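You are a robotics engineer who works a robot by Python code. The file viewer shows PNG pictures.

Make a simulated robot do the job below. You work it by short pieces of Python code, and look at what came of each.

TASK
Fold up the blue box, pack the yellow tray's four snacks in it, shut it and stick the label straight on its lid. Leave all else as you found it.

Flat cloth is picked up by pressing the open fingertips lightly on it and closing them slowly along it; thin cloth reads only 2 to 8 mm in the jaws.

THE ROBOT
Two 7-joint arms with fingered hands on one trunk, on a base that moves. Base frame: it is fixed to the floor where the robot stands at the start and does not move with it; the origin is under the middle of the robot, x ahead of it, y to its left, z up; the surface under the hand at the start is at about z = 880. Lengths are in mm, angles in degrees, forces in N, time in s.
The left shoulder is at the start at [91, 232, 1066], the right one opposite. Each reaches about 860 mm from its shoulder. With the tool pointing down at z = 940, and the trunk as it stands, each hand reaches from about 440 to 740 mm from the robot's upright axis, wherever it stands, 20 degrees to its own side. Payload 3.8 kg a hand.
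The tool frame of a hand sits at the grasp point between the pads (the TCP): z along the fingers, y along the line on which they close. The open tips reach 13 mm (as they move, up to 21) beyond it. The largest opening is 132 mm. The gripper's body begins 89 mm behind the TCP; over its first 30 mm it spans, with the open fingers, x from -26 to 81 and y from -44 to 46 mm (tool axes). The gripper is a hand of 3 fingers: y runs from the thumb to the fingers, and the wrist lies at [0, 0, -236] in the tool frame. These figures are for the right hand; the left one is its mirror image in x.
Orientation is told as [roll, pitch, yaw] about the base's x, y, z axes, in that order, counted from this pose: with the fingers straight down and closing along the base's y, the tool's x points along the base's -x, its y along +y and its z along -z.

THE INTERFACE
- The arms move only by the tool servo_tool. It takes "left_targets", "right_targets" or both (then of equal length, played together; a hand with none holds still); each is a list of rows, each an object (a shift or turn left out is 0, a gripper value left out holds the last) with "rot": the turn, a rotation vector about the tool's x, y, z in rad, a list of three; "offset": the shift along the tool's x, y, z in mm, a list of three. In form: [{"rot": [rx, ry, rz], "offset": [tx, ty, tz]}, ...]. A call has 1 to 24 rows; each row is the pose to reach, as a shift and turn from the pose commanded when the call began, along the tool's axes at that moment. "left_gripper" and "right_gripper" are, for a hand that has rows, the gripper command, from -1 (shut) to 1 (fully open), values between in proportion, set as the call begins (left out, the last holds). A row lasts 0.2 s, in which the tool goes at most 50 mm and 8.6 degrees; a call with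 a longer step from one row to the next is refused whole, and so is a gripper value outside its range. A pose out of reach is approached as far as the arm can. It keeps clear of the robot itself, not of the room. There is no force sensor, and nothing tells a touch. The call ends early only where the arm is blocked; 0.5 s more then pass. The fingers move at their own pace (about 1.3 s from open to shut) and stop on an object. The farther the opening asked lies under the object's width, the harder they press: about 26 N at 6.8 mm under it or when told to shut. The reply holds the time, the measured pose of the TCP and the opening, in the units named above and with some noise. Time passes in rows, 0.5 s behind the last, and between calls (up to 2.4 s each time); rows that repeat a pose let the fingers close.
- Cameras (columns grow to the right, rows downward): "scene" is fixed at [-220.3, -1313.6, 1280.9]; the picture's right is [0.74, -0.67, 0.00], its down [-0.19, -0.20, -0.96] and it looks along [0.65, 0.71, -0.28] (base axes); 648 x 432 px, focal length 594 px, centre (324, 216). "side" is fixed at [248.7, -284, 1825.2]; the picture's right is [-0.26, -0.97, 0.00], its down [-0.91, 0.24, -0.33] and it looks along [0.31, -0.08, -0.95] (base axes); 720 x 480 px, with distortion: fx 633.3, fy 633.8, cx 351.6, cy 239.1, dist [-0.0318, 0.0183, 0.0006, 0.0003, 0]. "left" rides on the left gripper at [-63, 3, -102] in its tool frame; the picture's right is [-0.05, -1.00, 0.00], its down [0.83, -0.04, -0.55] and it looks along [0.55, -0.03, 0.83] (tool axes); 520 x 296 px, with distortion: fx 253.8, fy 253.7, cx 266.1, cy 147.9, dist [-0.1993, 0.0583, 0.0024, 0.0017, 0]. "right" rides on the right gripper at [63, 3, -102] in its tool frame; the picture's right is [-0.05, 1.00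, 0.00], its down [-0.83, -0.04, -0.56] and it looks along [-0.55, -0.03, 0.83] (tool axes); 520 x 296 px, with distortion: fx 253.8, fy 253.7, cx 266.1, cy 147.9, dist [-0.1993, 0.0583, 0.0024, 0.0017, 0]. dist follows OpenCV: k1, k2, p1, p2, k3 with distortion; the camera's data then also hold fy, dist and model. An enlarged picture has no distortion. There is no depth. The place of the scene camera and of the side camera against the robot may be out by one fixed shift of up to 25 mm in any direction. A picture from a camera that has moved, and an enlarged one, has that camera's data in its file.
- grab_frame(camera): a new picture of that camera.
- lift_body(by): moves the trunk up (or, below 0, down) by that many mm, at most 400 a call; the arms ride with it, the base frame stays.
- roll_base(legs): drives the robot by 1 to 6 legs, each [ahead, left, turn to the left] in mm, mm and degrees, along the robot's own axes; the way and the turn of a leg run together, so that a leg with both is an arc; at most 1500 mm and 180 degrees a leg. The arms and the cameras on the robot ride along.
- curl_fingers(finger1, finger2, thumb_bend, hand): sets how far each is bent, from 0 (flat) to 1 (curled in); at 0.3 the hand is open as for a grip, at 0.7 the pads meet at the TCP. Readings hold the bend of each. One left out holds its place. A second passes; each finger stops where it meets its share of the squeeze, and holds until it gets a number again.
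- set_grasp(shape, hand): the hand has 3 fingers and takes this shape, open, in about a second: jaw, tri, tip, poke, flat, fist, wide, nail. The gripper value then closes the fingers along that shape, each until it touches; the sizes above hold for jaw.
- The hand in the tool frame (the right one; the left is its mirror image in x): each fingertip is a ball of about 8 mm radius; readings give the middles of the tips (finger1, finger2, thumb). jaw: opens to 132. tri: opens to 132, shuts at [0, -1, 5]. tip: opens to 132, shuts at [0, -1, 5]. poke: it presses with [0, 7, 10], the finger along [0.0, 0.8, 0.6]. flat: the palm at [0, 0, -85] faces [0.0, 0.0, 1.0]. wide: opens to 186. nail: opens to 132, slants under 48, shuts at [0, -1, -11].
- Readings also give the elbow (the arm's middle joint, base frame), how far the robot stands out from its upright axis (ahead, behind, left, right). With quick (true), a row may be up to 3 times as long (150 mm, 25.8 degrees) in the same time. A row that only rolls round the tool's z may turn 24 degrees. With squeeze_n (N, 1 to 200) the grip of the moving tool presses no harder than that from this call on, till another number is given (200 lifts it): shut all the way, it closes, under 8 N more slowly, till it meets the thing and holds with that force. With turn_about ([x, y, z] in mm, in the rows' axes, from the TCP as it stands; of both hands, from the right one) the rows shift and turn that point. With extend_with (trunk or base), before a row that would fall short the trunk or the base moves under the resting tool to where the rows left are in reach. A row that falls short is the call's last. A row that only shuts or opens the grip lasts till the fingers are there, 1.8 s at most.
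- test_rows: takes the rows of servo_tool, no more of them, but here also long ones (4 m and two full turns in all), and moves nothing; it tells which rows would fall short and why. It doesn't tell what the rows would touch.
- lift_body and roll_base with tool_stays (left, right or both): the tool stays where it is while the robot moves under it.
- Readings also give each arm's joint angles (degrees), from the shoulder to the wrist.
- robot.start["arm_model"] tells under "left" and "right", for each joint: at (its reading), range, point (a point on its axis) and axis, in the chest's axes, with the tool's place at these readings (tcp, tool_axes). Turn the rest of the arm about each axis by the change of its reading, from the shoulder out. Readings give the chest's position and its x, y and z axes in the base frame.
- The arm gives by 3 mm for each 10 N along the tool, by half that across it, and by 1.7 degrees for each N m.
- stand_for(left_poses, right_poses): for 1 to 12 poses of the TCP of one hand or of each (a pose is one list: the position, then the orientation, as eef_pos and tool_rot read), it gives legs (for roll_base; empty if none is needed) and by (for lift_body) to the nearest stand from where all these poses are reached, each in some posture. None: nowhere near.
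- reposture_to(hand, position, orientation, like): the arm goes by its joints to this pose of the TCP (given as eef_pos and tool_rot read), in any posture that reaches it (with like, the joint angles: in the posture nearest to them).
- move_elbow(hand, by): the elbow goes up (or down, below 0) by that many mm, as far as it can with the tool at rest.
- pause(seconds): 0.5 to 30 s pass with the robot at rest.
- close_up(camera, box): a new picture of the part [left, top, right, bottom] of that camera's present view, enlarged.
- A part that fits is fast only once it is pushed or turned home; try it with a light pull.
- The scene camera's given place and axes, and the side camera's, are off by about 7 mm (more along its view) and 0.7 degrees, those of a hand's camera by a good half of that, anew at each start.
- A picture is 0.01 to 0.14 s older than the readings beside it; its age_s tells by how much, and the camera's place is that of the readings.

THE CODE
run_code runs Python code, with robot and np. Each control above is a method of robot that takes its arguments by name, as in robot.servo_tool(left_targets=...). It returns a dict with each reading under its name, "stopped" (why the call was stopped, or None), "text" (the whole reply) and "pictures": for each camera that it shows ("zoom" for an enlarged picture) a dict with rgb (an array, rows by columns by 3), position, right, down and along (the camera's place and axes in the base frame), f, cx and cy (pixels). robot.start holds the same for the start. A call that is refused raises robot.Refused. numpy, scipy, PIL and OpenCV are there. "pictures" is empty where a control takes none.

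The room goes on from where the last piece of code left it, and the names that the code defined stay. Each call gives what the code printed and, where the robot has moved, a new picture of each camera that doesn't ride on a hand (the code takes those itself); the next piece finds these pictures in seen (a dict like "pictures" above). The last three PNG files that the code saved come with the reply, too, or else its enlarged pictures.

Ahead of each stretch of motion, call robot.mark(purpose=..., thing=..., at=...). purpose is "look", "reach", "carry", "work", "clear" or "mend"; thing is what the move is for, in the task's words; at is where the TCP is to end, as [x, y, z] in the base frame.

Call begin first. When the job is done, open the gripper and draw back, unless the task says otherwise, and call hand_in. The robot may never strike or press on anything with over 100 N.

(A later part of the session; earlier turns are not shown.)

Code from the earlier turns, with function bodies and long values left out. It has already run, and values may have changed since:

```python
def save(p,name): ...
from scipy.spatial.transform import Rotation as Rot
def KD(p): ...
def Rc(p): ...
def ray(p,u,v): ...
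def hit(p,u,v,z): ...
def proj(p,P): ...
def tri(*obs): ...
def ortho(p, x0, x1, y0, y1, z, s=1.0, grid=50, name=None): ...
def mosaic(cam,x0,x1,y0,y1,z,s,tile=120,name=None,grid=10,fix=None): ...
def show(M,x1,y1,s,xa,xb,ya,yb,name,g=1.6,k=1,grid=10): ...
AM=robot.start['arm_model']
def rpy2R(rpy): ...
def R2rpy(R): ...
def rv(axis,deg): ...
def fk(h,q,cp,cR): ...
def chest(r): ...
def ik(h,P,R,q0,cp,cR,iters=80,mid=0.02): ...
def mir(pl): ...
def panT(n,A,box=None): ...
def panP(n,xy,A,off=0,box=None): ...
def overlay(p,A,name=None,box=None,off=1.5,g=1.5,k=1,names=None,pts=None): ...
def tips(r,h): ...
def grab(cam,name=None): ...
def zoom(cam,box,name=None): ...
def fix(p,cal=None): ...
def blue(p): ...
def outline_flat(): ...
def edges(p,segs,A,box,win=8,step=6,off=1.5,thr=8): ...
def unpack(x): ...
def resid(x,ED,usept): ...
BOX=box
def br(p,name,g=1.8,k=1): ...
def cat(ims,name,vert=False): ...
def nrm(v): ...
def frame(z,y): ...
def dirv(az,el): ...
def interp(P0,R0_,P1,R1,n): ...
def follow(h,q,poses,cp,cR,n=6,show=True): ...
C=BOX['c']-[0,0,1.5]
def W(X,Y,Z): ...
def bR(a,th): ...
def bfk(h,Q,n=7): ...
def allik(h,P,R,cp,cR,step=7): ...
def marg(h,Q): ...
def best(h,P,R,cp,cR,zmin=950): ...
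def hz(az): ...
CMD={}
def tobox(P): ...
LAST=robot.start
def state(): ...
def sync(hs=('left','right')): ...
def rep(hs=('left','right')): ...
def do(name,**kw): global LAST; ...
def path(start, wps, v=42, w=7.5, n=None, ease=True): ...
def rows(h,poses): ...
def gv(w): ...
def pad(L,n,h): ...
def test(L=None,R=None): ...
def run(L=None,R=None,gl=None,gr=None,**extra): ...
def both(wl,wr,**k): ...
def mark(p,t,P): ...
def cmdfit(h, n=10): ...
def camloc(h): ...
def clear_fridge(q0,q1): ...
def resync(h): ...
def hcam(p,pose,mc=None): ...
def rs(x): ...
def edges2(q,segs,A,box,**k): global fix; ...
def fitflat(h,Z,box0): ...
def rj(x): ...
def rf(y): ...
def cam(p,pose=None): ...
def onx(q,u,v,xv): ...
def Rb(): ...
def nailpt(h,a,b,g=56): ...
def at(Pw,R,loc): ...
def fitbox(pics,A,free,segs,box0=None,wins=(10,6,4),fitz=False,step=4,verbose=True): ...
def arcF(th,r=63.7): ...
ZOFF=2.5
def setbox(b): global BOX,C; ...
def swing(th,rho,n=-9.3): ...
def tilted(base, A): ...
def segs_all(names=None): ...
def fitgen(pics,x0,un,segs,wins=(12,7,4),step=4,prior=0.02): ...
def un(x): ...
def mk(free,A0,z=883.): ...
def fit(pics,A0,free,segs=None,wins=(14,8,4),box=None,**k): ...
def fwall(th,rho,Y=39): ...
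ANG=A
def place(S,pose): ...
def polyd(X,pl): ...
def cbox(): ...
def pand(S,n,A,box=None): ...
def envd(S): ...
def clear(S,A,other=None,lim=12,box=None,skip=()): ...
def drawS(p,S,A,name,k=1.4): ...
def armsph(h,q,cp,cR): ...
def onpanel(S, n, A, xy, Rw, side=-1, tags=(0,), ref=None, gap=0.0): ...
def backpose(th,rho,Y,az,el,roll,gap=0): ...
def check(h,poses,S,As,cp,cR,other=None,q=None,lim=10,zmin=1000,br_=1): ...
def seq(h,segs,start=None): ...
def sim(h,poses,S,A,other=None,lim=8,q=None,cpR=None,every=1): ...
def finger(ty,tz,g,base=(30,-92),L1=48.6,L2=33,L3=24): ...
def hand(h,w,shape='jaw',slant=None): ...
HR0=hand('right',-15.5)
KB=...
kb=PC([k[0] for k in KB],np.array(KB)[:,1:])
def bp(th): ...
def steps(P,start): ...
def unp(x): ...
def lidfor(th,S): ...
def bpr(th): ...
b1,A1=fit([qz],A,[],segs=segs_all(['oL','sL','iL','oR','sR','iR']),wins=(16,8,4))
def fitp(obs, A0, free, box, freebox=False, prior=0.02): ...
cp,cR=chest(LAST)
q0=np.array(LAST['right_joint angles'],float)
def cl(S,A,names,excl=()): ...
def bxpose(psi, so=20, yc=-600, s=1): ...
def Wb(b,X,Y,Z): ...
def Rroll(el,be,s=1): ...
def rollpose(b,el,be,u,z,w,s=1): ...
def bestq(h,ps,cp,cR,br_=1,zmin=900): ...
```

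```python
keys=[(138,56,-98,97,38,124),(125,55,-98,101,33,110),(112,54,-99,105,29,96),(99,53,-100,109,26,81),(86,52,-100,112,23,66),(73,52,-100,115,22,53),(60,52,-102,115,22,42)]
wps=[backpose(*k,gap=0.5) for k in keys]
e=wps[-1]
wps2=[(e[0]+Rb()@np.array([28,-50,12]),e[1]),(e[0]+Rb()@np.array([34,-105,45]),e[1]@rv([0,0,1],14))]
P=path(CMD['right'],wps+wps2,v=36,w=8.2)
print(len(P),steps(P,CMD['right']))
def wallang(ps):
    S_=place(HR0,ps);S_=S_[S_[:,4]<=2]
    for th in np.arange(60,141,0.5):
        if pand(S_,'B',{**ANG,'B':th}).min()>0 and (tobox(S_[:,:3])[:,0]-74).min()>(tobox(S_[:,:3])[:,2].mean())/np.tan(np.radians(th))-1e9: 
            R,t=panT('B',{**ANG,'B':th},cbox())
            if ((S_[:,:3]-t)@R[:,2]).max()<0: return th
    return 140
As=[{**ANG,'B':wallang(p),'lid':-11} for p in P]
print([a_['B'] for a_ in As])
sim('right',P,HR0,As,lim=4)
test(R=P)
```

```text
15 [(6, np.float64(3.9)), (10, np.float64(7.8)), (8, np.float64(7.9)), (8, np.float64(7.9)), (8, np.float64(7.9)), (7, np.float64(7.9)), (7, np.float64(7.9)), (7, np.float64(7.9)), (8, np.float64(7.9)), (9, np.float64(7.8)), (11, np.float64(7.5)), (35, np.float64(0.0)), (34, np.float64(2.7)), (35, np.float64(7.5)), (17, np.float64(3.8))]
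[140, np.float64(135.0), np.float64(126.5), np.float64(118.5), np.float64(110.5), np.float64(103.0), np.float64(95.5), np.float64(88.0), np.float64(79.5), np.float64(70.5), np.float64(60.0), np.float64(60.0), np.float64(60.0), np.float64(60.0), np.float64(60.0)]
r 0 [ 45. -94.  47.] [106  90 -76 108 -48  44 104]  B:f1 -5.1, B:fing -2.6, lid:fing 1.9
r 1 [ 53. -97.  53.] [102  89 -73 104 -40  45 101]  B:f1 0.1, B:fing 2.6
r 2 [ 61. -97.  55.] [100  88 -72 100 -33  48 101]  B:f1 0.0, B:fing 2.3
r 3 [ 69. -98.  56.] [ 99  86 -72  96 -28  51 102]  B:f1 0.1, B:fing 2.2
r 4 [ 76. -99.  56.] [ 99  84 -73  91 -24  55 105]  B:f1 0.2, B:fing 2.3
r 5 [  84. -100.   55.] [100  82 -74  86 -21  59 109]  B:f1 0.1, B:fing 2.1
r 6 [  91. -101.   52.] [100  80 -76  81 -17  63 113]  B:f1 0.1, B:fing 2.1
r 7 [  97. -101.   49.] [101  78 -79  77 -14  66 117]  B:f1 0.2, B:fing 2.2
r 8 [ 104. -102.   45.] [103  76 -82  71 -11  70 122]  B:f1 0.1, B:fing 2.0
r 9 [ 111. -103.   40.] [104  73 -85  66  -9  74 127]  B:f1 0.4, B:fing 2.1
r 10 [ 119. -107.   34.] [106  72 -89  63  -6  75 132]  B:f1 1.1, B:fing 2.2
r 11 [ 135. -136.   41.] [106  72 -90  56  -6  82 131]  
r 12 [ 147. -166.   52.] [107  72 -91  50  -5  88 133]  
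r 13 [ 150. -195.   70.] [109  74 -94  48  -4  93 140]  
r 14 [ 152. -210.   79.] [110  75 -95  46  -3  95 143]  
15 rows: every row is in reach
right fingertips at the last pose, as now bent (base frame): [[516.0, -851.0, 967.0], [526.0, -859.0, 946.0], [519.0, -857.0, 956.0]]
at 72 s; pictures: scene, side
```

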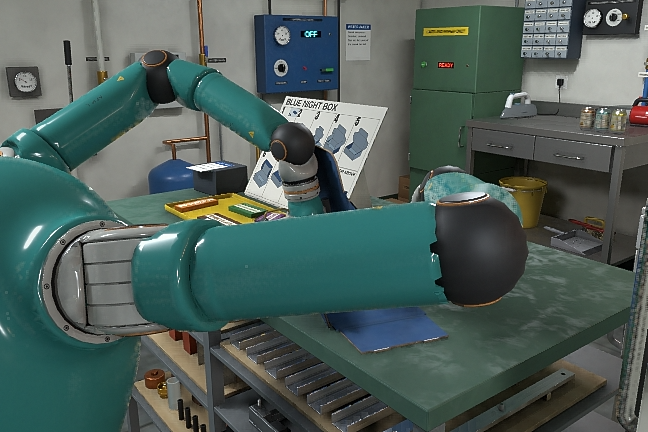

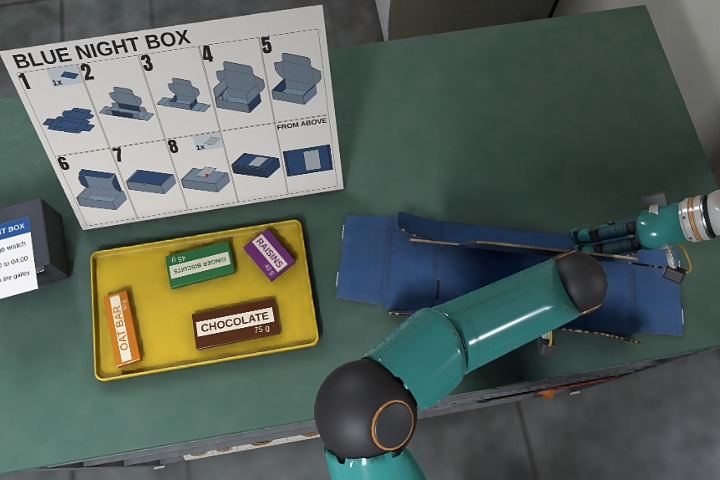

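```python
wps2=[(e[0]+Rb()@np.array([24,-50,8]),e[1]),(e[0]+Rb()@np.array([20,-108,38]),e[1]@rv([0,0,1],14))]
P=path(CMD['right'],wps+wps2,v=36,w=8.2)
mark('clear','back wall of the blue box',P[-1][0])
r=run(R=P)
S=rep()
a=grab('right');qa=cam(a,S['right'])
z=zoom('side',(320,80,720,406));qz=fix(z)
A={**ANG,'B':68}
overlay(qz,A,'o2.png',k=1.6,off=0)
overlay(qa,A,'o1.png',k=2,off=0)
```

```text
NOTE ["right joints allow a turn about the tool's z of: [30.0, -340.0]"]
t 75.9 stopped None base [-76.8, -553.8, -0.0] chest [-33.3, -555.7, 1053.8]
left tcp [ 412.3 -614.7  898.7] rpy [  1.1  10.2 158.8] lag [-0.5 -2.7  9.7] rotlag [-1.1  0.2 -0.5] w 98.4 nail [0.4, 0.4, 0.4]
   q [ 148.   37. -106.   97.  -68.   61.  151.] elbow [294.1, -323.2, 1229.7] tips [[-12.0, 57.1, 4.9], [11.6, 57.1, 6.6], [-0.1, -57.7, 4.4]] 
   tips in box [[-49.3, -81.2, 13.8], [-25.8, -81.1, 16.3], [-38.1, 33.7, 14.3]]
right tcp [ 506.8 -853.4  950.5] rpy [ 44.9  58.5 -36.9] lag [ 0.1  2.2 -0.5] rotlag [ 0.3 -0.   0.2] w 0.1 jaw [0.74, 0.73, 0.73]
   q [104.  78. -84.  54.  -8.  92. 146.] elbow [228.4, -1035.7, 1077.9] tips [[12.2, -1.6, 2.5], [-11.9, -0.6, 3.3], [-1.0, -2.3, 1.3]] 
   tips in box [[128.7, -208.2, 80.4], [141.3, -210.4, 59.9], [135.3, -211.4, 69.3]]
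at 76 s; pictures: scene, side, o2.png, o1.png
```

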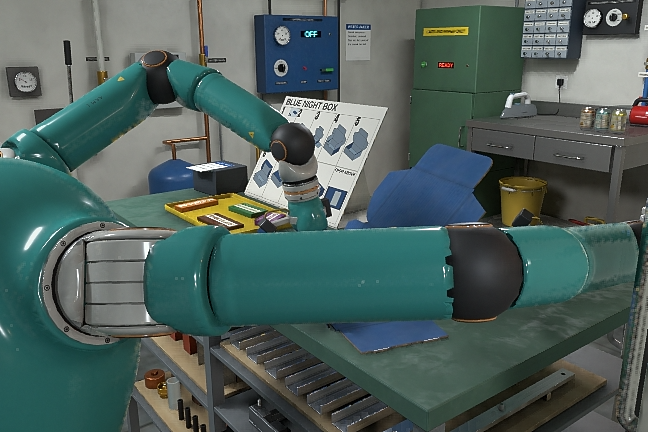

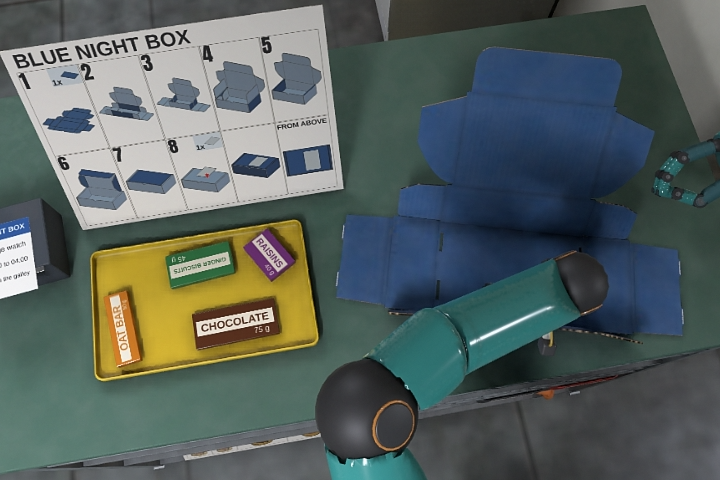

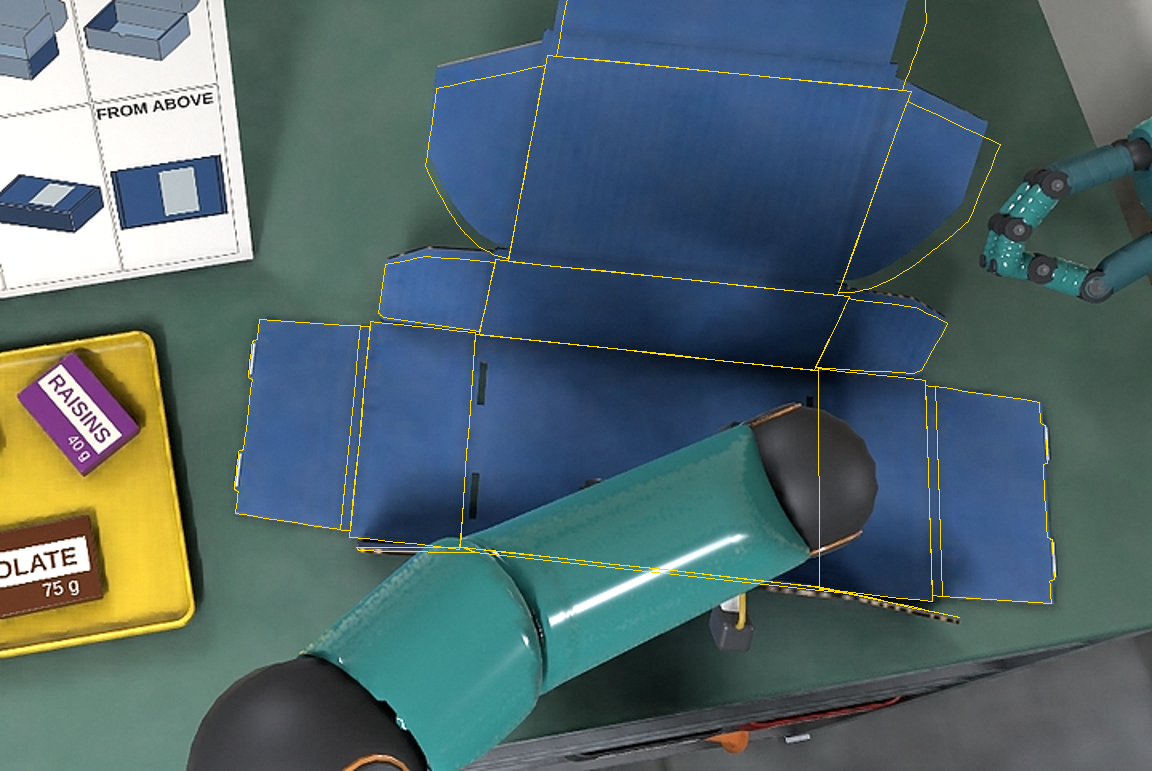

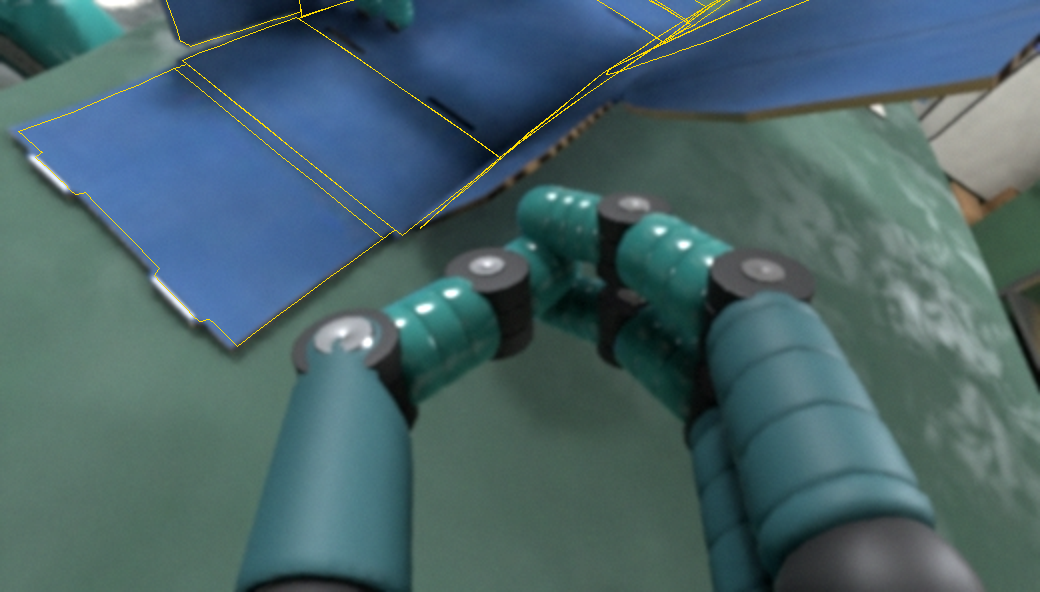

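```python
zf=zoom('side',(320,20,720,286));qf=fix(zf)
b3,A3=fit([qz,qf,qa],{**ANG,'B':61,'lid':-14,'tuck':0},['B','lid','tuck','eBL','eBR'],segs=segs_all(['iL','iR','eBL','eBR','dL','dR','tuck']),wins=(8,5,3))
print(b3,A3)
overlay(qf,A3,'o2.png',k=1.6,off=0,box=b3)
overlay(qa,A3,'o1.png',k=2,off=0,box=b3)
```

```text
['B', 'lid', 'tuck', 'eBL', 'eBR'] [227, 227, 98] [ 457.  -606.9  -21.6   58.9  -11.1   -4.3   -2.1   -1.9] rms 0.56
{'c': array([ 457. , -606.9,  883. ]), 'yaw': np.float64(-21.608767795200645)} {'B': np.float64(58.8570122426066), 'F': 75, 'lid': np.float64(-11.124093953800879), 'eFL': -6, 'eFR': -6, 'eBL': np.float64(-2.133890529018055), 'eBR': np.float64(-1.8616450412054024), 'tuck': np.float64(-4.276853694040056)}
at 76 s; pictures: o2.png, o1.png
```

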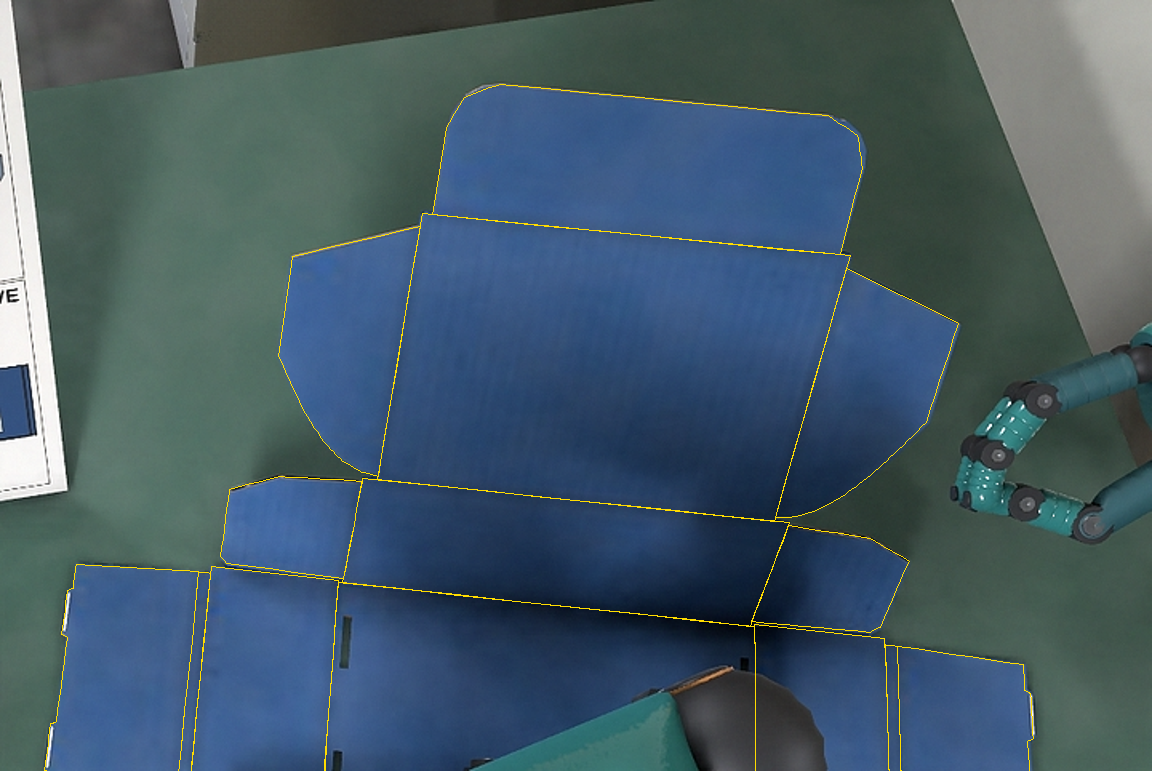

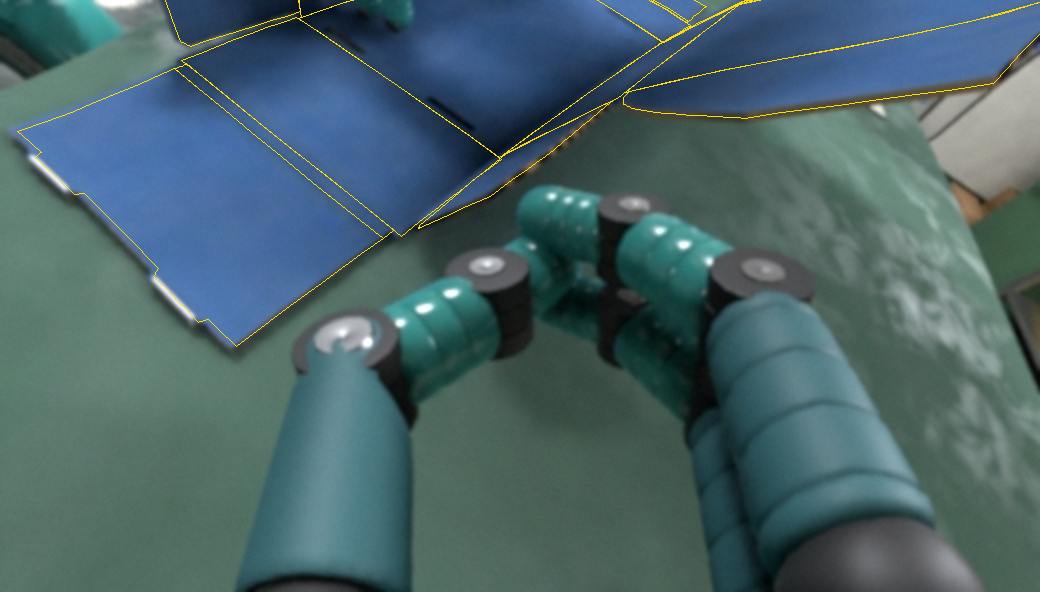

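```python
setbox(b3);ANG.update({k:round(float(v),1) for k,v in A3.items()});BOX0=dict(BOX)
HL0=hand('left',-15.5)
def touch(S,n,A,xy,Rw,side=-1,ref=(0,0,3),gap=0.):
    # pose with ref over xy of the panel, as near to its face as the hand's spheres allow
    R,t=panT(n,A,cbox());nz=R[:,2]*side;p0=t+R@np.array([xy[0],xy[1],0])-Rw@np.array(ref,float);Sf=S[S[:,4]<=4]
    d=80.
    while d>-5:
        m=pand(place(Sf,(p0+nz*d,Rw)),n,A).min()-gap
        if m<0.05: break
        d-=max(m,0.05)
    return (p0+nz*d,Rw)
def Rdown(az,el,roll=0): return Rb()@frame(dirv(az,el),[0,0,-1])@rv([0,0,1],roll)
from scipy.interpolate import PchipInterpolator as PC
def trial(psi,so,dx,dy,show=True):
    setbox(bxpose(psi,so));cp_=cp+[dx,dy,0];out=[]
    for nm,kk in (('eFL',KF),('eBL',KB)):
        for e_,h_,rho,az,el,roll in kk:
            A_={**ANG,nm:e_};sx=-1 if nm=='eFL' else 1
            ps=touch(HL0,nm,A_,(sx*(74+h_),113+rho),Rdown(az,el,roll))
            r=bestq('left',ps,cp_,cR,zmin=1000)
            if r is None: print(nm,e_,'unreachable');continue
            SS=np.vstack([place(HL0,ps),armsph('left',r[0],cp_,cR)])
            print(nm,e_,tobox(ps[0]).round(),r[0].round().astype(int),'m%d'%marg('left',r[0]),clear(SS,A_,lim=8))
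KF=[(-6,45,48,275,50,0),(30,45,48,275,50,0),(60,45,45,272,48,0),(90,45,42,268,45,0),(120,45,45,262,42,0),(150,45,50,255,40,0)]
KB=[(-2,38,52,262,22,-25),(30,38,50,268,24,-22),(60,38,46,275,26,-20),(90,38,42,282,28,-20),(120,38,45,288,30,-20),(150,38,50,292,30,-20)]
trial(28,35,-220,0)
setbox(BOX0)
```

```text
eFL -6 [-114.  160.   40.] [  94   67  -49  124 -102   65   23] m19 eFL:f1 3.2, eFL:fing 0.0
eFL 30 [-78. 166.  49.] [  87   63  -37  118 -100   72   14] m25 eFL:f1 0.0, eFL:thumb 0.9
eFL 60 [-55. 151.  55.] [ 88  62 -37 111 -97  70   5] m32 eFL:f1 0.3, eFL:thumb 0.0
eFL 90 [-45. 126.  58.] [ 95  64 -49 105 -89  59  -3] m38 eFL:th 0.5, eFL:thumb 0.0
eFL 120 [-40. 106.  59.] [ 95  61 -49  99 -83  57 -15] m45 eFL:f2 -0.0, eFL:thumb 5.2
eFL 150 [-46.  81.  57.] [ 96  56 -49  91 -77  59 -26] m52 eFL:f2 0.0, eFL:fing 3.9
eBL -2 [115. 167.  22.] [ 98  66 -73  64 -19  49 -58] m62 eBL:f2 1.8, eBL:fing 0.0, table:fing -1.3, tray:cam -10.1
eBL 30 [ 87. 169.  39.] [ 84  69 -49  82 -50  42 -33] m61 eBL:f2 0.0, eBL:fing 2.0
eBL 60 [ 67. 154.  51.] [ 85  71 -49  94 -70  34  -9] m50 eBL:f2 -0.0, eBL:fing 3.7
eBL 90 [ 57. 131.  57.] [ 87  68 -49  99 -95  35  19] m44 eBL:f2 -0.0, eBL:fing 6.7
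eBL 120 [ 54. 104.  59.] [  90   63  -49  100 -112   42   37] m43 eBL:f1 0.0, eBL:thumb 5.3
eBL 150 [58. 81. 56.] [ 106   65  -73   99 -119   32   56] m45 eBL:f1 0.0, eBL:fing 5.9
at 76 s; pictures: none, as the robot has not moved
```

```python
BT=bxpose(28,35,-635);SHIFT=np.array([-225.,-30,0]);print(BT)
setbox(BT);LW=(W(-150,200,105),Rdown(275,50));RT=(W(-76,-45,52),Rb()@frame(dirv(0,84),hz(180)))
setbox(BOX0)
def onF(F,h,Y): t=np.radians(F);return W(-74-h*np.cos(t),Y,1.5+h*np.sin(t))
Rp=Rb()@frame(dirv(0,77),hz(180));RP=(onF(75,50,-45),Rp);RP1=(onF(75,110,-45),Rp)
def ang(A_,B_): return np.degrees(Rot.from_matrix(A_.T@B_).magnitude())
print(ang(CMD['right'][1],Rp),ang(CMD['left'][1],LW[1]))
cp,cR=chest(LAST);cp2=cp+SHIFT
for h,ps in(('right',RP1),('right',RP),('right',RT),('left',LW)): print(h,best(h,*ps,cp2,cR,zmin=1000))
def slerp(A_,B_,u): return A_@Rot.from_rotvec(Rot.from_matrix(A_.T@B_).as_rotvec()*u).as_matrix()
# before the step back
l0=CMD['left'];r0=CMD['right']
L1=path(l0,[(l0[0]-l0[1][:,2]*85+Rb()@[8,0,0],l0[1]),(W(-60,0,125),slerp(l0[1],LW[1],0.12))],n=6)
R1=path(r0,[(r0[0]+[-20,30,75],slerp(r0[1],Rp,0.30))],n=6)
print(steps(L1,l0),steps(R1,r0))
HLo=hand('left',98);HRo=hand('right',40)
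ql=sim('left',L1,HLo,ANG,lim=10,every=5);qr=sim('right',R1,HR0,ANG,lim=15,every=5)
l1=(L1[-1][0]+SHIFT,L1[-1][1]);r1=(R1[-1][0]+SHIFT,R1[-1][1])
R2=path(r1,[RP1],w=8.2);L2=path(l1,[(LW[0],slerp(l1[1],LW[1],0.8))],n=len(R2))
print(len(R2),steps(L2,l1)[3],steps(R2,r1)[3])
sim('left',L2,HLo,ANG,other=[place(HRo,p) for p in R2],lim=15,every=4,q=ql,cpR=(cp2,cR));sim('right',R2,HRo,ANG,lim=15,every=4,q=qr,cpR=(cp2,cR))
```

```text
{'c': array([ 379.8, -635. ,  883. ]), 'yaw': 28}
148.1705662348138 126.40585571838537
right  | [141  33 -96  56 -74  88  72] m27 el[  85 -802 1194] | [ 141   33  -96   56  106  -88 -108] m27 el[  85 -802 1194]
right  | [135  33 -96  56 -77  83  72] m32 el[  97 -807 1162] | [ 135   33  -96   56  103  -83 -108] m32 el[  97 -807 1162]
right  | [134  51 -96  70 -69  81  17] m34 el[  80 -911 1170] | [ 150   -9  128   70 -106  -84  128] m14 el[  28 -626 1168]
left  | [ 89  62 -26 131 -96  85  27] m13 el[  37 -148 1011] | [  89   62  -26  131   84  -85 -153] m13 el[  37 -148 1011]
[(17, np.float64(0.0)), (34, np.float64(0.0)), (33, np.float64(0.1)), (16, np.float64(6.0)), (16, np.float64(6.0)), (8, np.float64(3.0))] [(14, np.float64(7.4)), (14, np.float64(7.4)), (14, np.float64(7.4)), (14, np.float64(7.4)), (14, np.float64(7.4)), (14, np.float64(7.4))]
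l 0 [-41. -21.  27.] [ 146   37 -101   96  -71   67  153]  floor:f1 7.6
l 5 [-60.   0. 125.] [144  46 -84 100 -75  83 140]  
r 0 [ 133. -209.   84.] [109  76 -89  51 -10  96 142]  
r 5 [ 108. -192.  147.] [126  68 -94  43 -25 111 121]  
14 (7, np.float64(6.8)) (20, np.float64(8.0))
l 0 [-260. -108.  124.] [143  47 -82 102 -77  83 138]  
l 4 [-276.  -86.  118.] [136  55 -75 116 -87  82 119]  
l 8 [-293.  -64.  112.] [129  64 -69 127 -93  77  94]  
l 12 [-309.  -42.  106.] [119  75 -63 133 -94  68  62]  
l 13 [-311.  -39.  105.] [118  76 -61 134 -94  67  58]  
r 0 [ -90. -293.  145.] [127  66 -94  43 -27 112 119]  
r 4 [ -94. -214.  133.] [133  52 -95  42 -42 109  99]  
r 8 [ -98. -134.  121.] [137  42 -94  46 -58 101  84]  
r 12 [-102.  -55.  109.] [139  34 -91  54 -76  92  74]  
r 13 [-102.  -45.  108.] [138  33 -90  56 -79  91  72]
at 76 s; pictures: none, as the robot has not moved
```

```python
L1=path(l0,[(l0[0]-l0[1][:,2]*85+Rb()@[8,0,0],l0[1]),(W(-42,5,128),slerp(l0[1],LW[1],0.12))],n=6)
R1=path(r0,[(r0[0]+[-70,20,65],slerp(r0[1],Rp,0.30))],n=6)
ql=sim('left',L1,HLo,ANG,lim=10,every=5);qr=sim('right',R1,HR0,ANG,lim=15,every=5)
t_=robot.test_rows(left_targets=rows('left',L1),right_targets=rows('right',R1));print(t_['text'].split('\n')[0])
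assert 'every row is in reach' in t_['text']
mark('clear','floor of the blue box',L1[-1][0])
r=run(L=L1,R=R1)
assert not r['stopped']
mark('reach','front wall of the blue box',RP[0])
r=do('roll_base',legs=[[-225,-30,0]])
print(r['text'][:300])
resync('left');resync('right');S=rep()
```

```text
l 0 [-41. -21.  27.] [ 146   37 -101   96  -71   67  153]  floor:f1 7.6
l 5 [-42.   5. 128.] [144  45 -84  96 -75  83 137]  
r 0 [ 126. -214.   83.] [108  78 -89  54 -10  95 142]  
r 5 [  65. -220.  137.] [125  81 -91  65 -26 104 126]  
every row is in reach
NOTE ["left joints allow a turn about the tool's z of: [310.0, -40.0]", "right joints allow a turn about the tool's z of: [50.0, -310.0]"]
t: 80.4
left_eef_pos: [202.2, -617.1, 1007.7]
left_tool_rot: [-4.6, 14.1, 144.4]
left_grip_width: 98.3
left_shape: nail
left_bend: [0.4, 0.4, 0.41]
left_fingertips: [[-12.4, 57.2, 6.3], [11.6, 57.1, 6.6], [0.2, -57.7, 5.1]]
left_joint angles: [155.4, 44.3, -99.9, 96.0, -65.3, 72.5, 133.4]
left_elbow
t 80.4 stopped None base [-294.6, -589.9, -0.1] chest [-252.3, -586.2, 1052.9]
left tcp [ 202.2 -617.1 1007.7] rpy [ -4.6  14.1 144.4] lag [-0.1 -0.2  0.9] rotlag [0. 0. 0.] w 98.3 nail [0.4, 0.4, 0.41]
   q [ 155.   44. -100.   96.  -65.   72.  133.] elbow [48.2, -318.9, 1265.8] tips [[-12.4, 57.2, 6.3], [11.6, 57.1, 6.6], [0.2, -57.7, 5.1]] 
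   tips in box [[-255.9, -155.9, 115.1], [-233.2, -161.4, 120.7], [-218.8, -47.2, 128.3]]
right tcp [ 216.8 -867.1 1016.5] rpy [39.7 31.3 -5.7] lag [-0.7 -0.8 -0.1] rotlag [0. 0. 0.] w 0.1 jaw [0.74, 0.73, 0.73]
   q [120.  81. -83.  66. -29. 105. 128.] elbow [1.7, -1060.3, 1137.6] tips [[12.2, -1.6, 2.5], [-11.9, -0.6, 3.3], [-1.0, -2.3, 1.3]] 
   tips in box [[-139.1, -333.3, 141.3], [-119.6, -326.4, 128.8], [-127.6, -331.4, 134.9]]
at 80 s; pictures: scene, side
```

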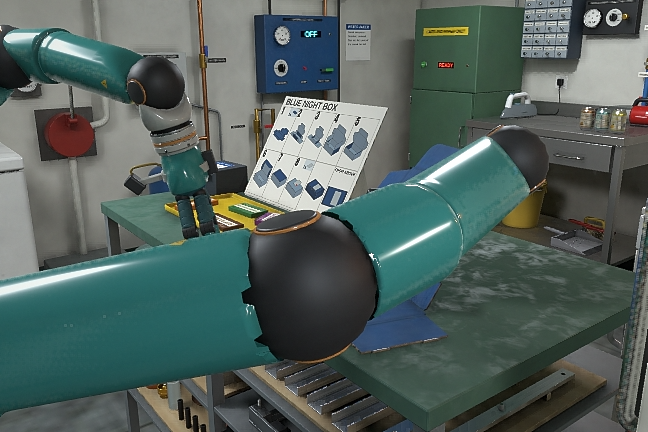

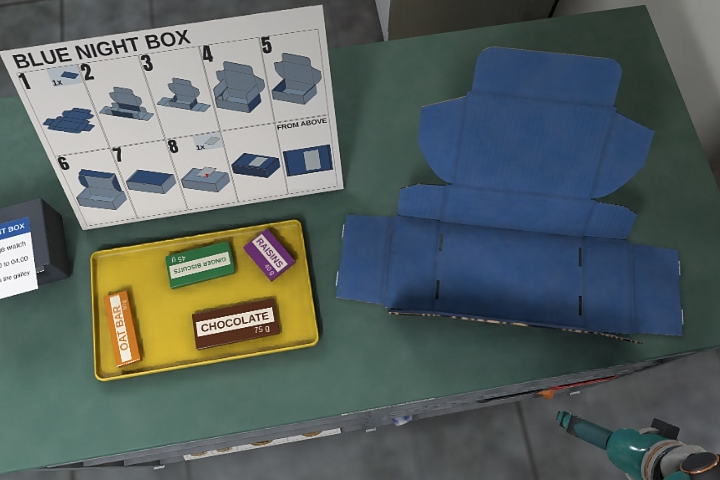

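```python
z=zoom('side',(320,120,720,386));qz=fix(z)
a=grab('right');qa=cam(a);b=grab('left');qb=cam(b)
b3,A3=fit([qz],ANG,['B','F','eFL','eFR'],segs=segs_all(['iL','iR','eBL','eBR','dL','dR','F','eFL','eFR']),wins=(6,4,3))
overlay(qz,A3,'o2.png',k=1.6,off=0,box=b3)
cat([overlay(qa,A3,None,k=1.3,off=0,box=b3),overlay(qb,A3,None,k=1.3,off=0,box=b3)],'o1.png')
```

```text
['B', 'F', 'eFL', 'eFR'] [261] [ 457.1 -606.5  -21.7   58.9   73.2   -4.     4. ] rms 0.43
at 80 s; pictures: o2.png, o1.png
```

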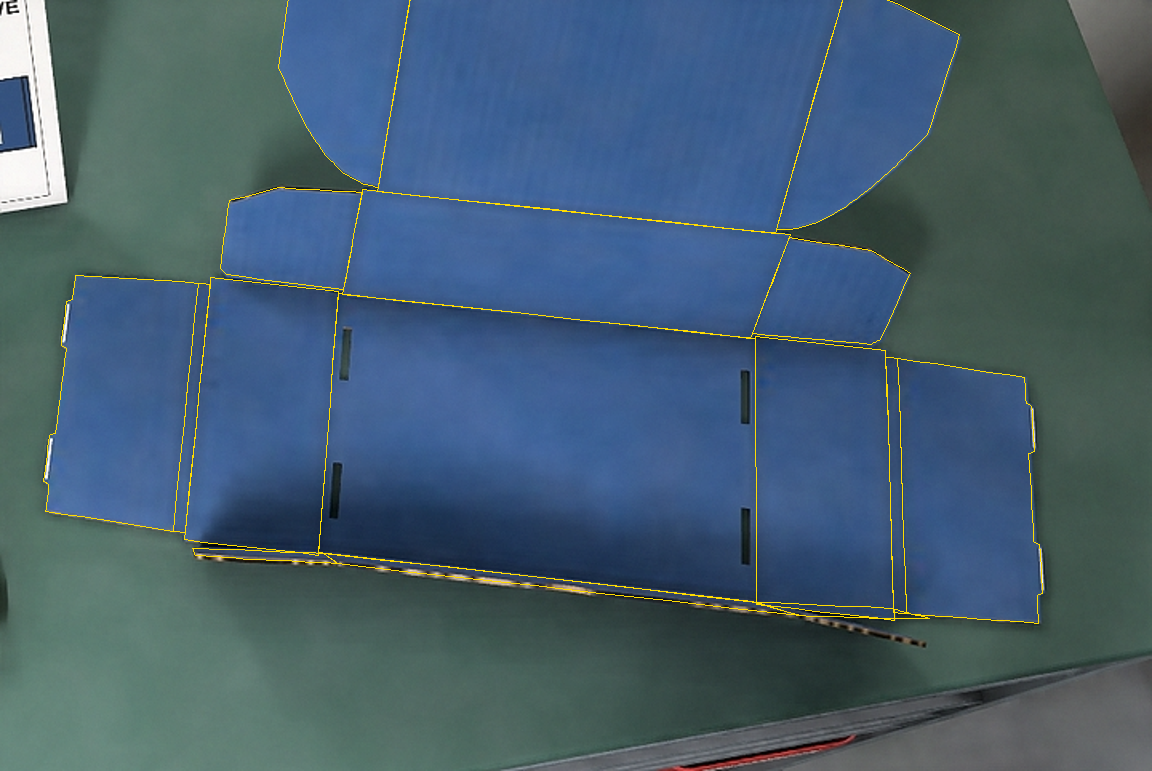

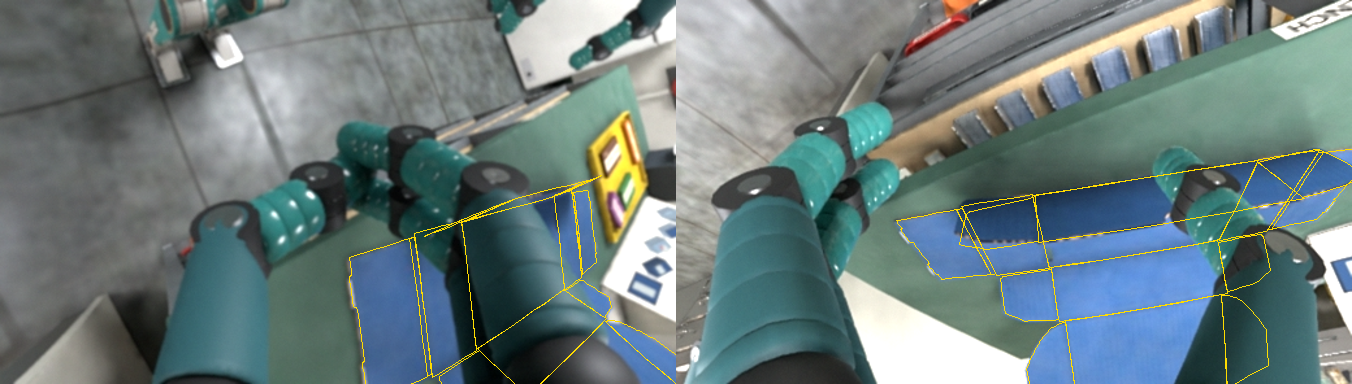

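```python
setbox(b3);BOX0=dict(BOX);ANG.update(F=73.2,eFL=-7,eFR=-7)
setbox(BT);LW=(W(-140,215,110),Rdown(275,56));setbox(BOX0)
Rp=Rb()@frame(dirv(0,75),hz(180));RP=at(onF(73.2,48,-45),Rp,(0,0,5));RP1=at(onF(73.2,104,-45),Rp,(0,0,5))
cp,cR=chest(LAST)
R2=seq('right',[([(RP1[0]+Rb()@[-8,-14,8],slerp(CMD['right'][1],Rp,0.96)),RP1,RP],dict(w=8.2,v=30))])
L2=path(CMD['left'],[LW],n=len(R2))
print(len(R2),steps(L2,CMD['left'])[3],steps(R2,CMD['right']))
sim('left',L2,HLo,ANG,other=[place(HRo,p) for p in R2],lim=15,every=4);sim('right',R2,HRo,ANG,lim=10,every=4)
t_=robot.test_rows(left_targets=rows('left',L2),right_targets=rows('right',R2));print(t_['text'].split('\n')[0])
```

```text
16 (8, np.float64(7.4)) [(11, np.float64(4.0)), (22, np.float64(8.1)), (22, np.float64(8.1)), (22, np.float64(8.1)), (22, np.float64(8.1)), (22, np.float64(8.1)), (22, np.float64(8.1)), (22, np.float64(8.1)), (22, np.float64(8.1)), (22, np.float64(8.1)), (22, np.float64(8.1)), (22, np.float64(8.1)), (22, np.float64(8.1)), (26, np.float64(4.2)), (30, np.float64(0.0)), (15, np.float64(0.0))]
l 0 [-236. -101.  127.] [149  46 -91  98 -72  78 133]  
l 4 [-258.  -80.  122.] [137  54 -76 112 -85  82 112]  
l 8 [-280.  -58.  118.] [129  64 -69 123 -89  78  84]  
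l 12 [-302.  -36.  113.] [121  74 -62 129 -87  71  49]  
l 15 [-316.  -23.  110.] [115  79 -58 129 -82  67  25]  
r 0 [-126. -319.  137.] [123  79 -87  65 -30 104 125]  
r 4 [-122. -232.  129.] [133  63 -91  62 -43 103 108]  
r 8 [-118. -146.  121.] [138  49 -91  62 -59  98  93]  
r 12 [-113.  -59.  114.] [140  37 -90  63 -78  91  80]  
r 15 [-89. -45.  52.] [133  35 -89  62 -85  86  77]  
every row is in reach
at 80 s; pictures: scene, side
```

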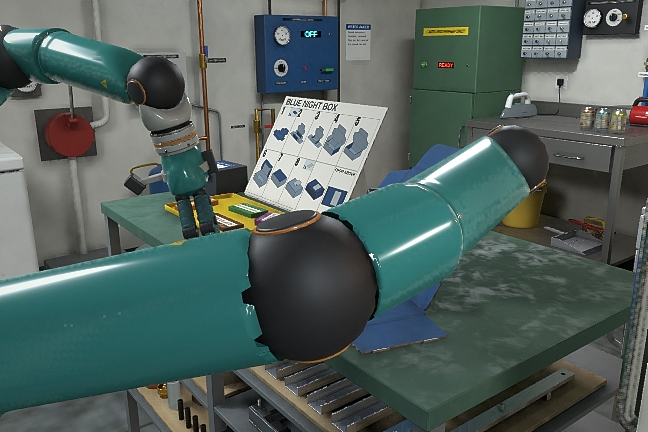

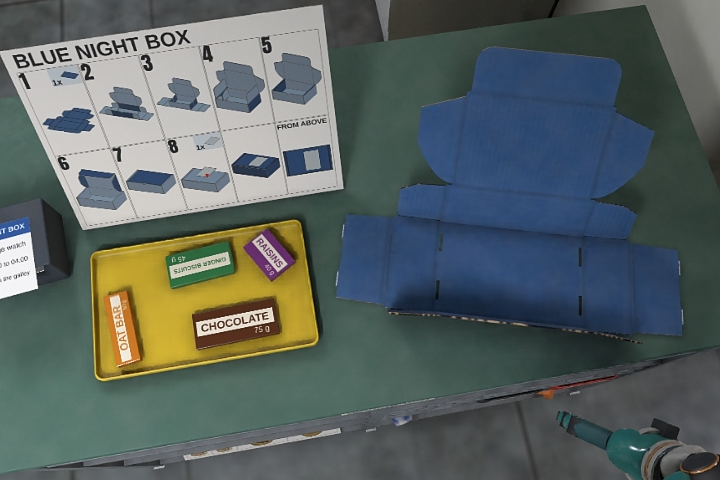

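```python
mark('reach','front wall of the blue box',RP[0])
r=do('set_grasp',shape='jaw',hand='left')
r=run(L=L2,R=R2,gl=0,gr=42)
assert not r['stopped']
a=grab('right');qa=cam(a)
overlay(qa,ANG,'o1.png',k=2,off=0,names=['F','floor','eFL','oL','iL'])
S=rep()
```

```text
NOTE ["left joints allow a turn about the tool's z of: [190.0, -150.0]", "right joints allow a turn about the tool's z of: [90.0, -250.0]"]
t 85.1 stopped None base [-295.0, -589.9, -0.1] chest [-250.5, -585.5, 1052.8]
left tcp [ 156.1 -510.5  987.4] rpy [-34.1  -0.2  33. ] lag [ 0.9  0.4 -1.6] rotlag [ 0.  -0.2 -0. ] w 28.1 jaw [0.64, 0.61, 0.6]
   q [139.  83. -88. 130. -77.  54.  22.] elbow [-20.2, -119.3, 1193.4] tips [[-11.0, 18.3, 5.8], [11.8, 22.6, 4.8], [0.4, -25.7, 4.0]] 
   tips in box [[-318.5, -6.2, 93.4], [-335.1, -22.4, 91.7], [-296.2, -36.0, 119.5]]
right tcp [ 355.9 -614.   930.1] rpy [-14.6   0.2  68.1] lag [-1.7  1.4 -1.2] rotlag [-0.   0.4 -0.2] w 42.4 jaw [0.58, 0.57, 0.57]
   q [134.  35. -90.  62. -84.  86.  78.] elbow [110.0, -818.2, 1156.1] tips [[12.8, 28.9, 4.6], [-11.5, 29.1, 4.6], [0.0, -30.3, 3.7]] 
   tips in box [[-118.1, -57.1, 39.4], [-118.2, -32.8, 39.3], [-61.0, -44.5, 55.2]]
at 85 s; pictures: scene, side, o1.png
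```

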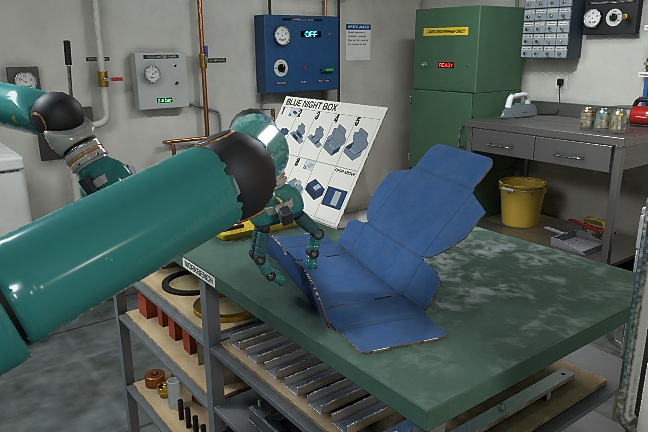

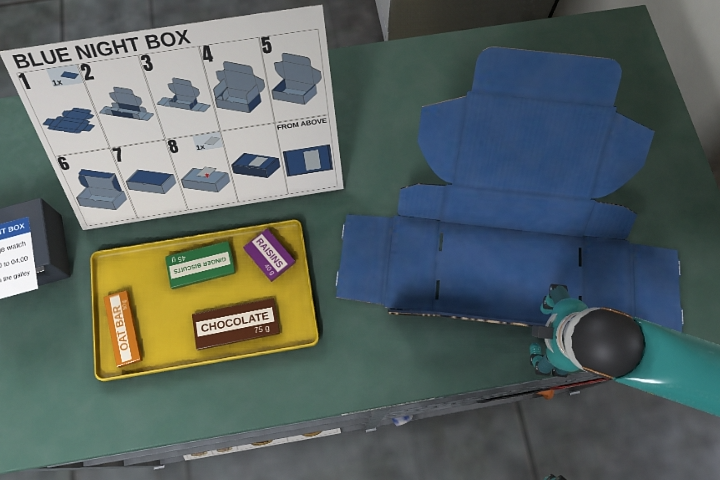

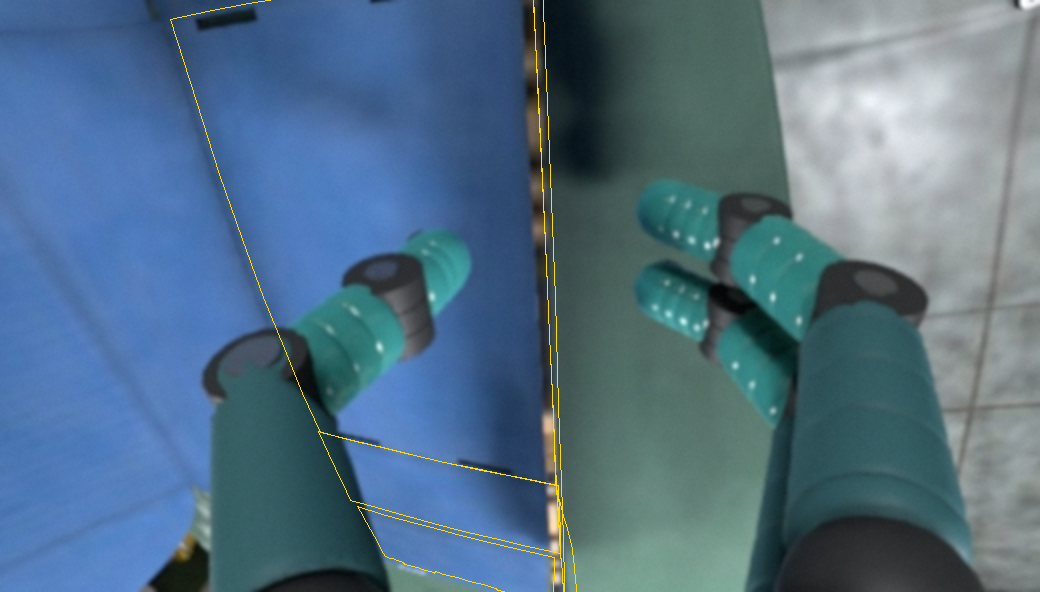

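```python
r=run(L=[CMD['left']],R=[CMD['right']],gl=0,gr=0,squeeze_n=200)
S=rep()
a=grab('right');qa=cam(a)
overlay(qa,ANG,'o1.png',k=2,off=0,names=['F','floor','eFL','oL','iL'])
```

```text
NOTE ["left joints allow a turn about the tool's z of: [190.0, -150.0]", "right joints allow a turn about the tool's z of: [90.0, -250.0]"]
t 88.1 stopped None base [-295.0, -589.9, -0.1] chest [-250.5, -585.5, 1052.7]
left tcp [ 156.2 -510.6  987.3] rpy [-34.1  -0.2  33. ] lag [ 1.   0.3 -1.7] rotlag [ 0.  -0.2 -0. ] w 0.2 jaw [0.73, 0.73, 0.73]
   q [139.  83. -88. 130. -77.  54.  23.] elbow [-17.8, -118.0, 1191.0] tips [[-12.1, 0.2, 3.0], [10.9, -0.1, 3.2], [-0.2, -2.4, 0.8]] 
   tips in box [[-306.8, -13.1, 105.7], [-319.8, -32.1, 105.7], [-313.0, -23.4, 109.0]]
right tcp [ 356.1 -613.9  929.6] rpy [-14.7   0.1  68.6] lag [-1.5  1.5 -1.7] rotlag [0.  0.3 0.3] w 0.1 jaw [0.69, 0.69, 0.7]
   q [134.  35. -90.  62. -84.  86.  77.] elbow [105.4, -823.6, 1152.0] tips [[12.1, 9.1, 5.1], [-12.0, 10.5, 4.2], [0.0, -3.1, 2.9]] 
   tips in box [[-98.6, -56.4, 43.4], [-100.3, -32.3, 43.9], [-87.4, -44.2, 48.6]]
at 88 s; pictures: scene, side, o1.png
```

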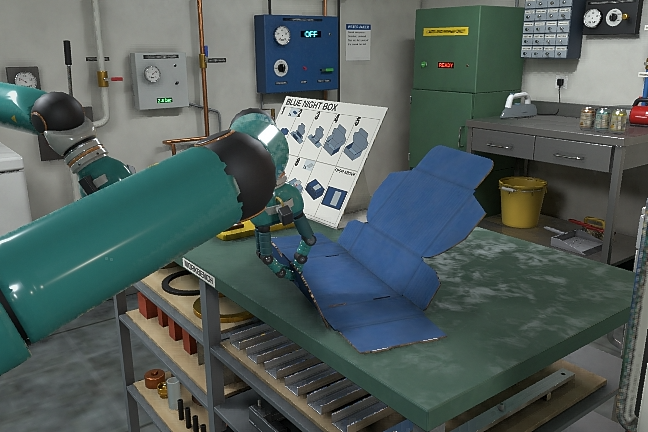

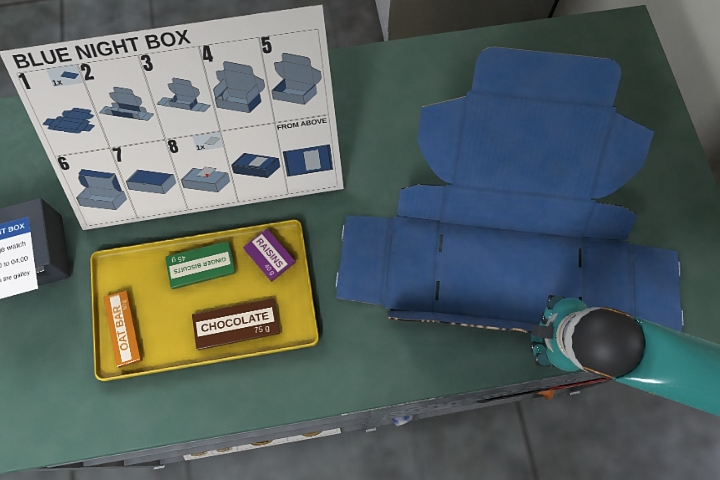

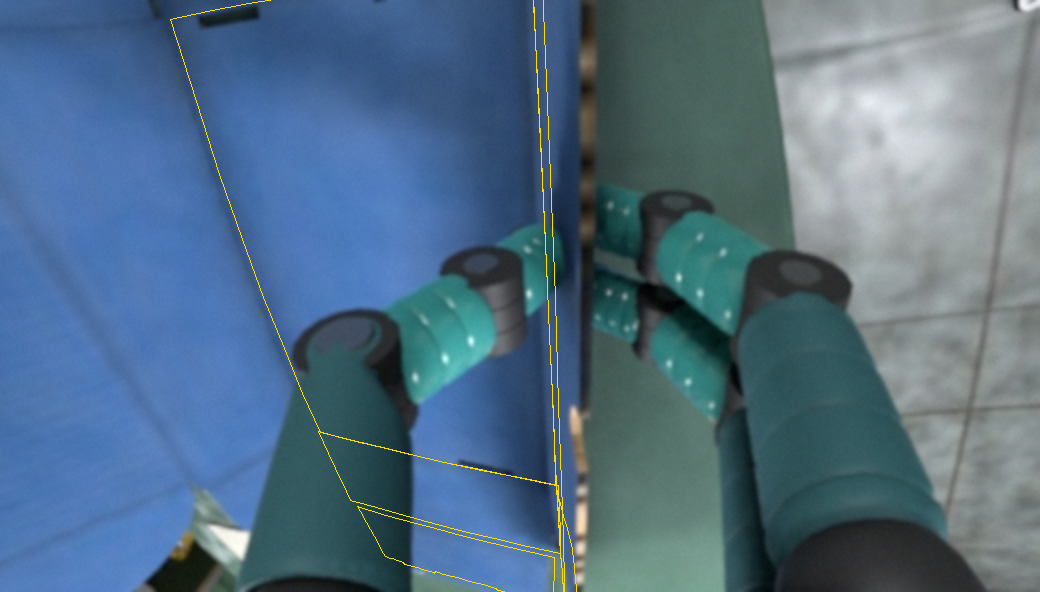

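```python
def carry(b0,b1,ps,u,dz=0):
    c=b0['c']+(b1['c']-b0['c'])*u;R=rv([0,0,1],(b1['yaw']-b0['yaw'])*u)
    return (c+R@(ps[0]-b0['c'])+[0,0,dz],R@ps[1])
g0=CMD['right'];n=11;wt=np.ones(n);wt[0]=wt[-1]=0.5;us=np.cumsum(wt)/wt.sum()
g1=(g0[0]+Rb()@[3.5,0,0],g0[1])
P=[carry(BOX0,BT,g1,u,dz=2.5 if i<n-1 else 1.0) for i,u in enumerate(us)]
print(steps(P,g0))
t_=robot.test_rows(right_targets=rows('right',P));print(t_['text'].split('\n')[0])
assert 'every row is in reach' in t_['text']
mark('carry','blue box',P[-1][0])
r=run(R=P)
setbox(BT);S=rep(('right',))
z=zoom('side',(320,120,720,480));qz=fix(z)
a=grab('right');qa=cam(a);b=grab('left');qb=cam(b)
overlay(qz,ANG,'o2.png',k=1.6,off=0)
cat([overlay(qa,ANG,None,k=1.3,off=0),overlay(qb,ANG,None,k=1.3,off=0)],'o1.png')
```

```text
[(7, np.float64(2.5)), (13, np.float64(5.0)), (12, np.float64(5.0)), (12, np.float64(5.0)), (11, np.float64(5.0)), (11, np.float64(5.0)), (10, np.float64(5.0)), (9, np.float64(5.0)), (9, np.float64(5.0)), (8, np.float64(5.0)), (4, np.float64(2.5))]
every row is in reach
NOTE ["right joints allow a turn about the tool's z of: [150.0, -190.0]"]
t 90.8 stopped None base [-295.0, -589.9, -0.1] chest [-250.5, -585.5, 1052.8]
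right tcp [ 325.8 -714.2  931.1] rpy [-14.9   0.1 118.2] lag [ 0.5  0.8 -1.2] rotlag [-0.1  0.   0.2] w 0.1 jaw [0.69, 0.7, 0.7]
   q [126.  61. -83.  87. -82.  78.  26.] elbow [72.6, -968.4, 1144.2] tips [[12.1, 9.1, 5.1], [-12.3, 9.0, 4.2], [0.0, -3.1, 2.9]] 
   tips in box [[-92.3, -56.7, 44.9], [-92.5, -32.3, 45.7], [-81.1, -44.6, 50.1]]
at 91 s; pictures: scene, side, o2.png, o1.png
```

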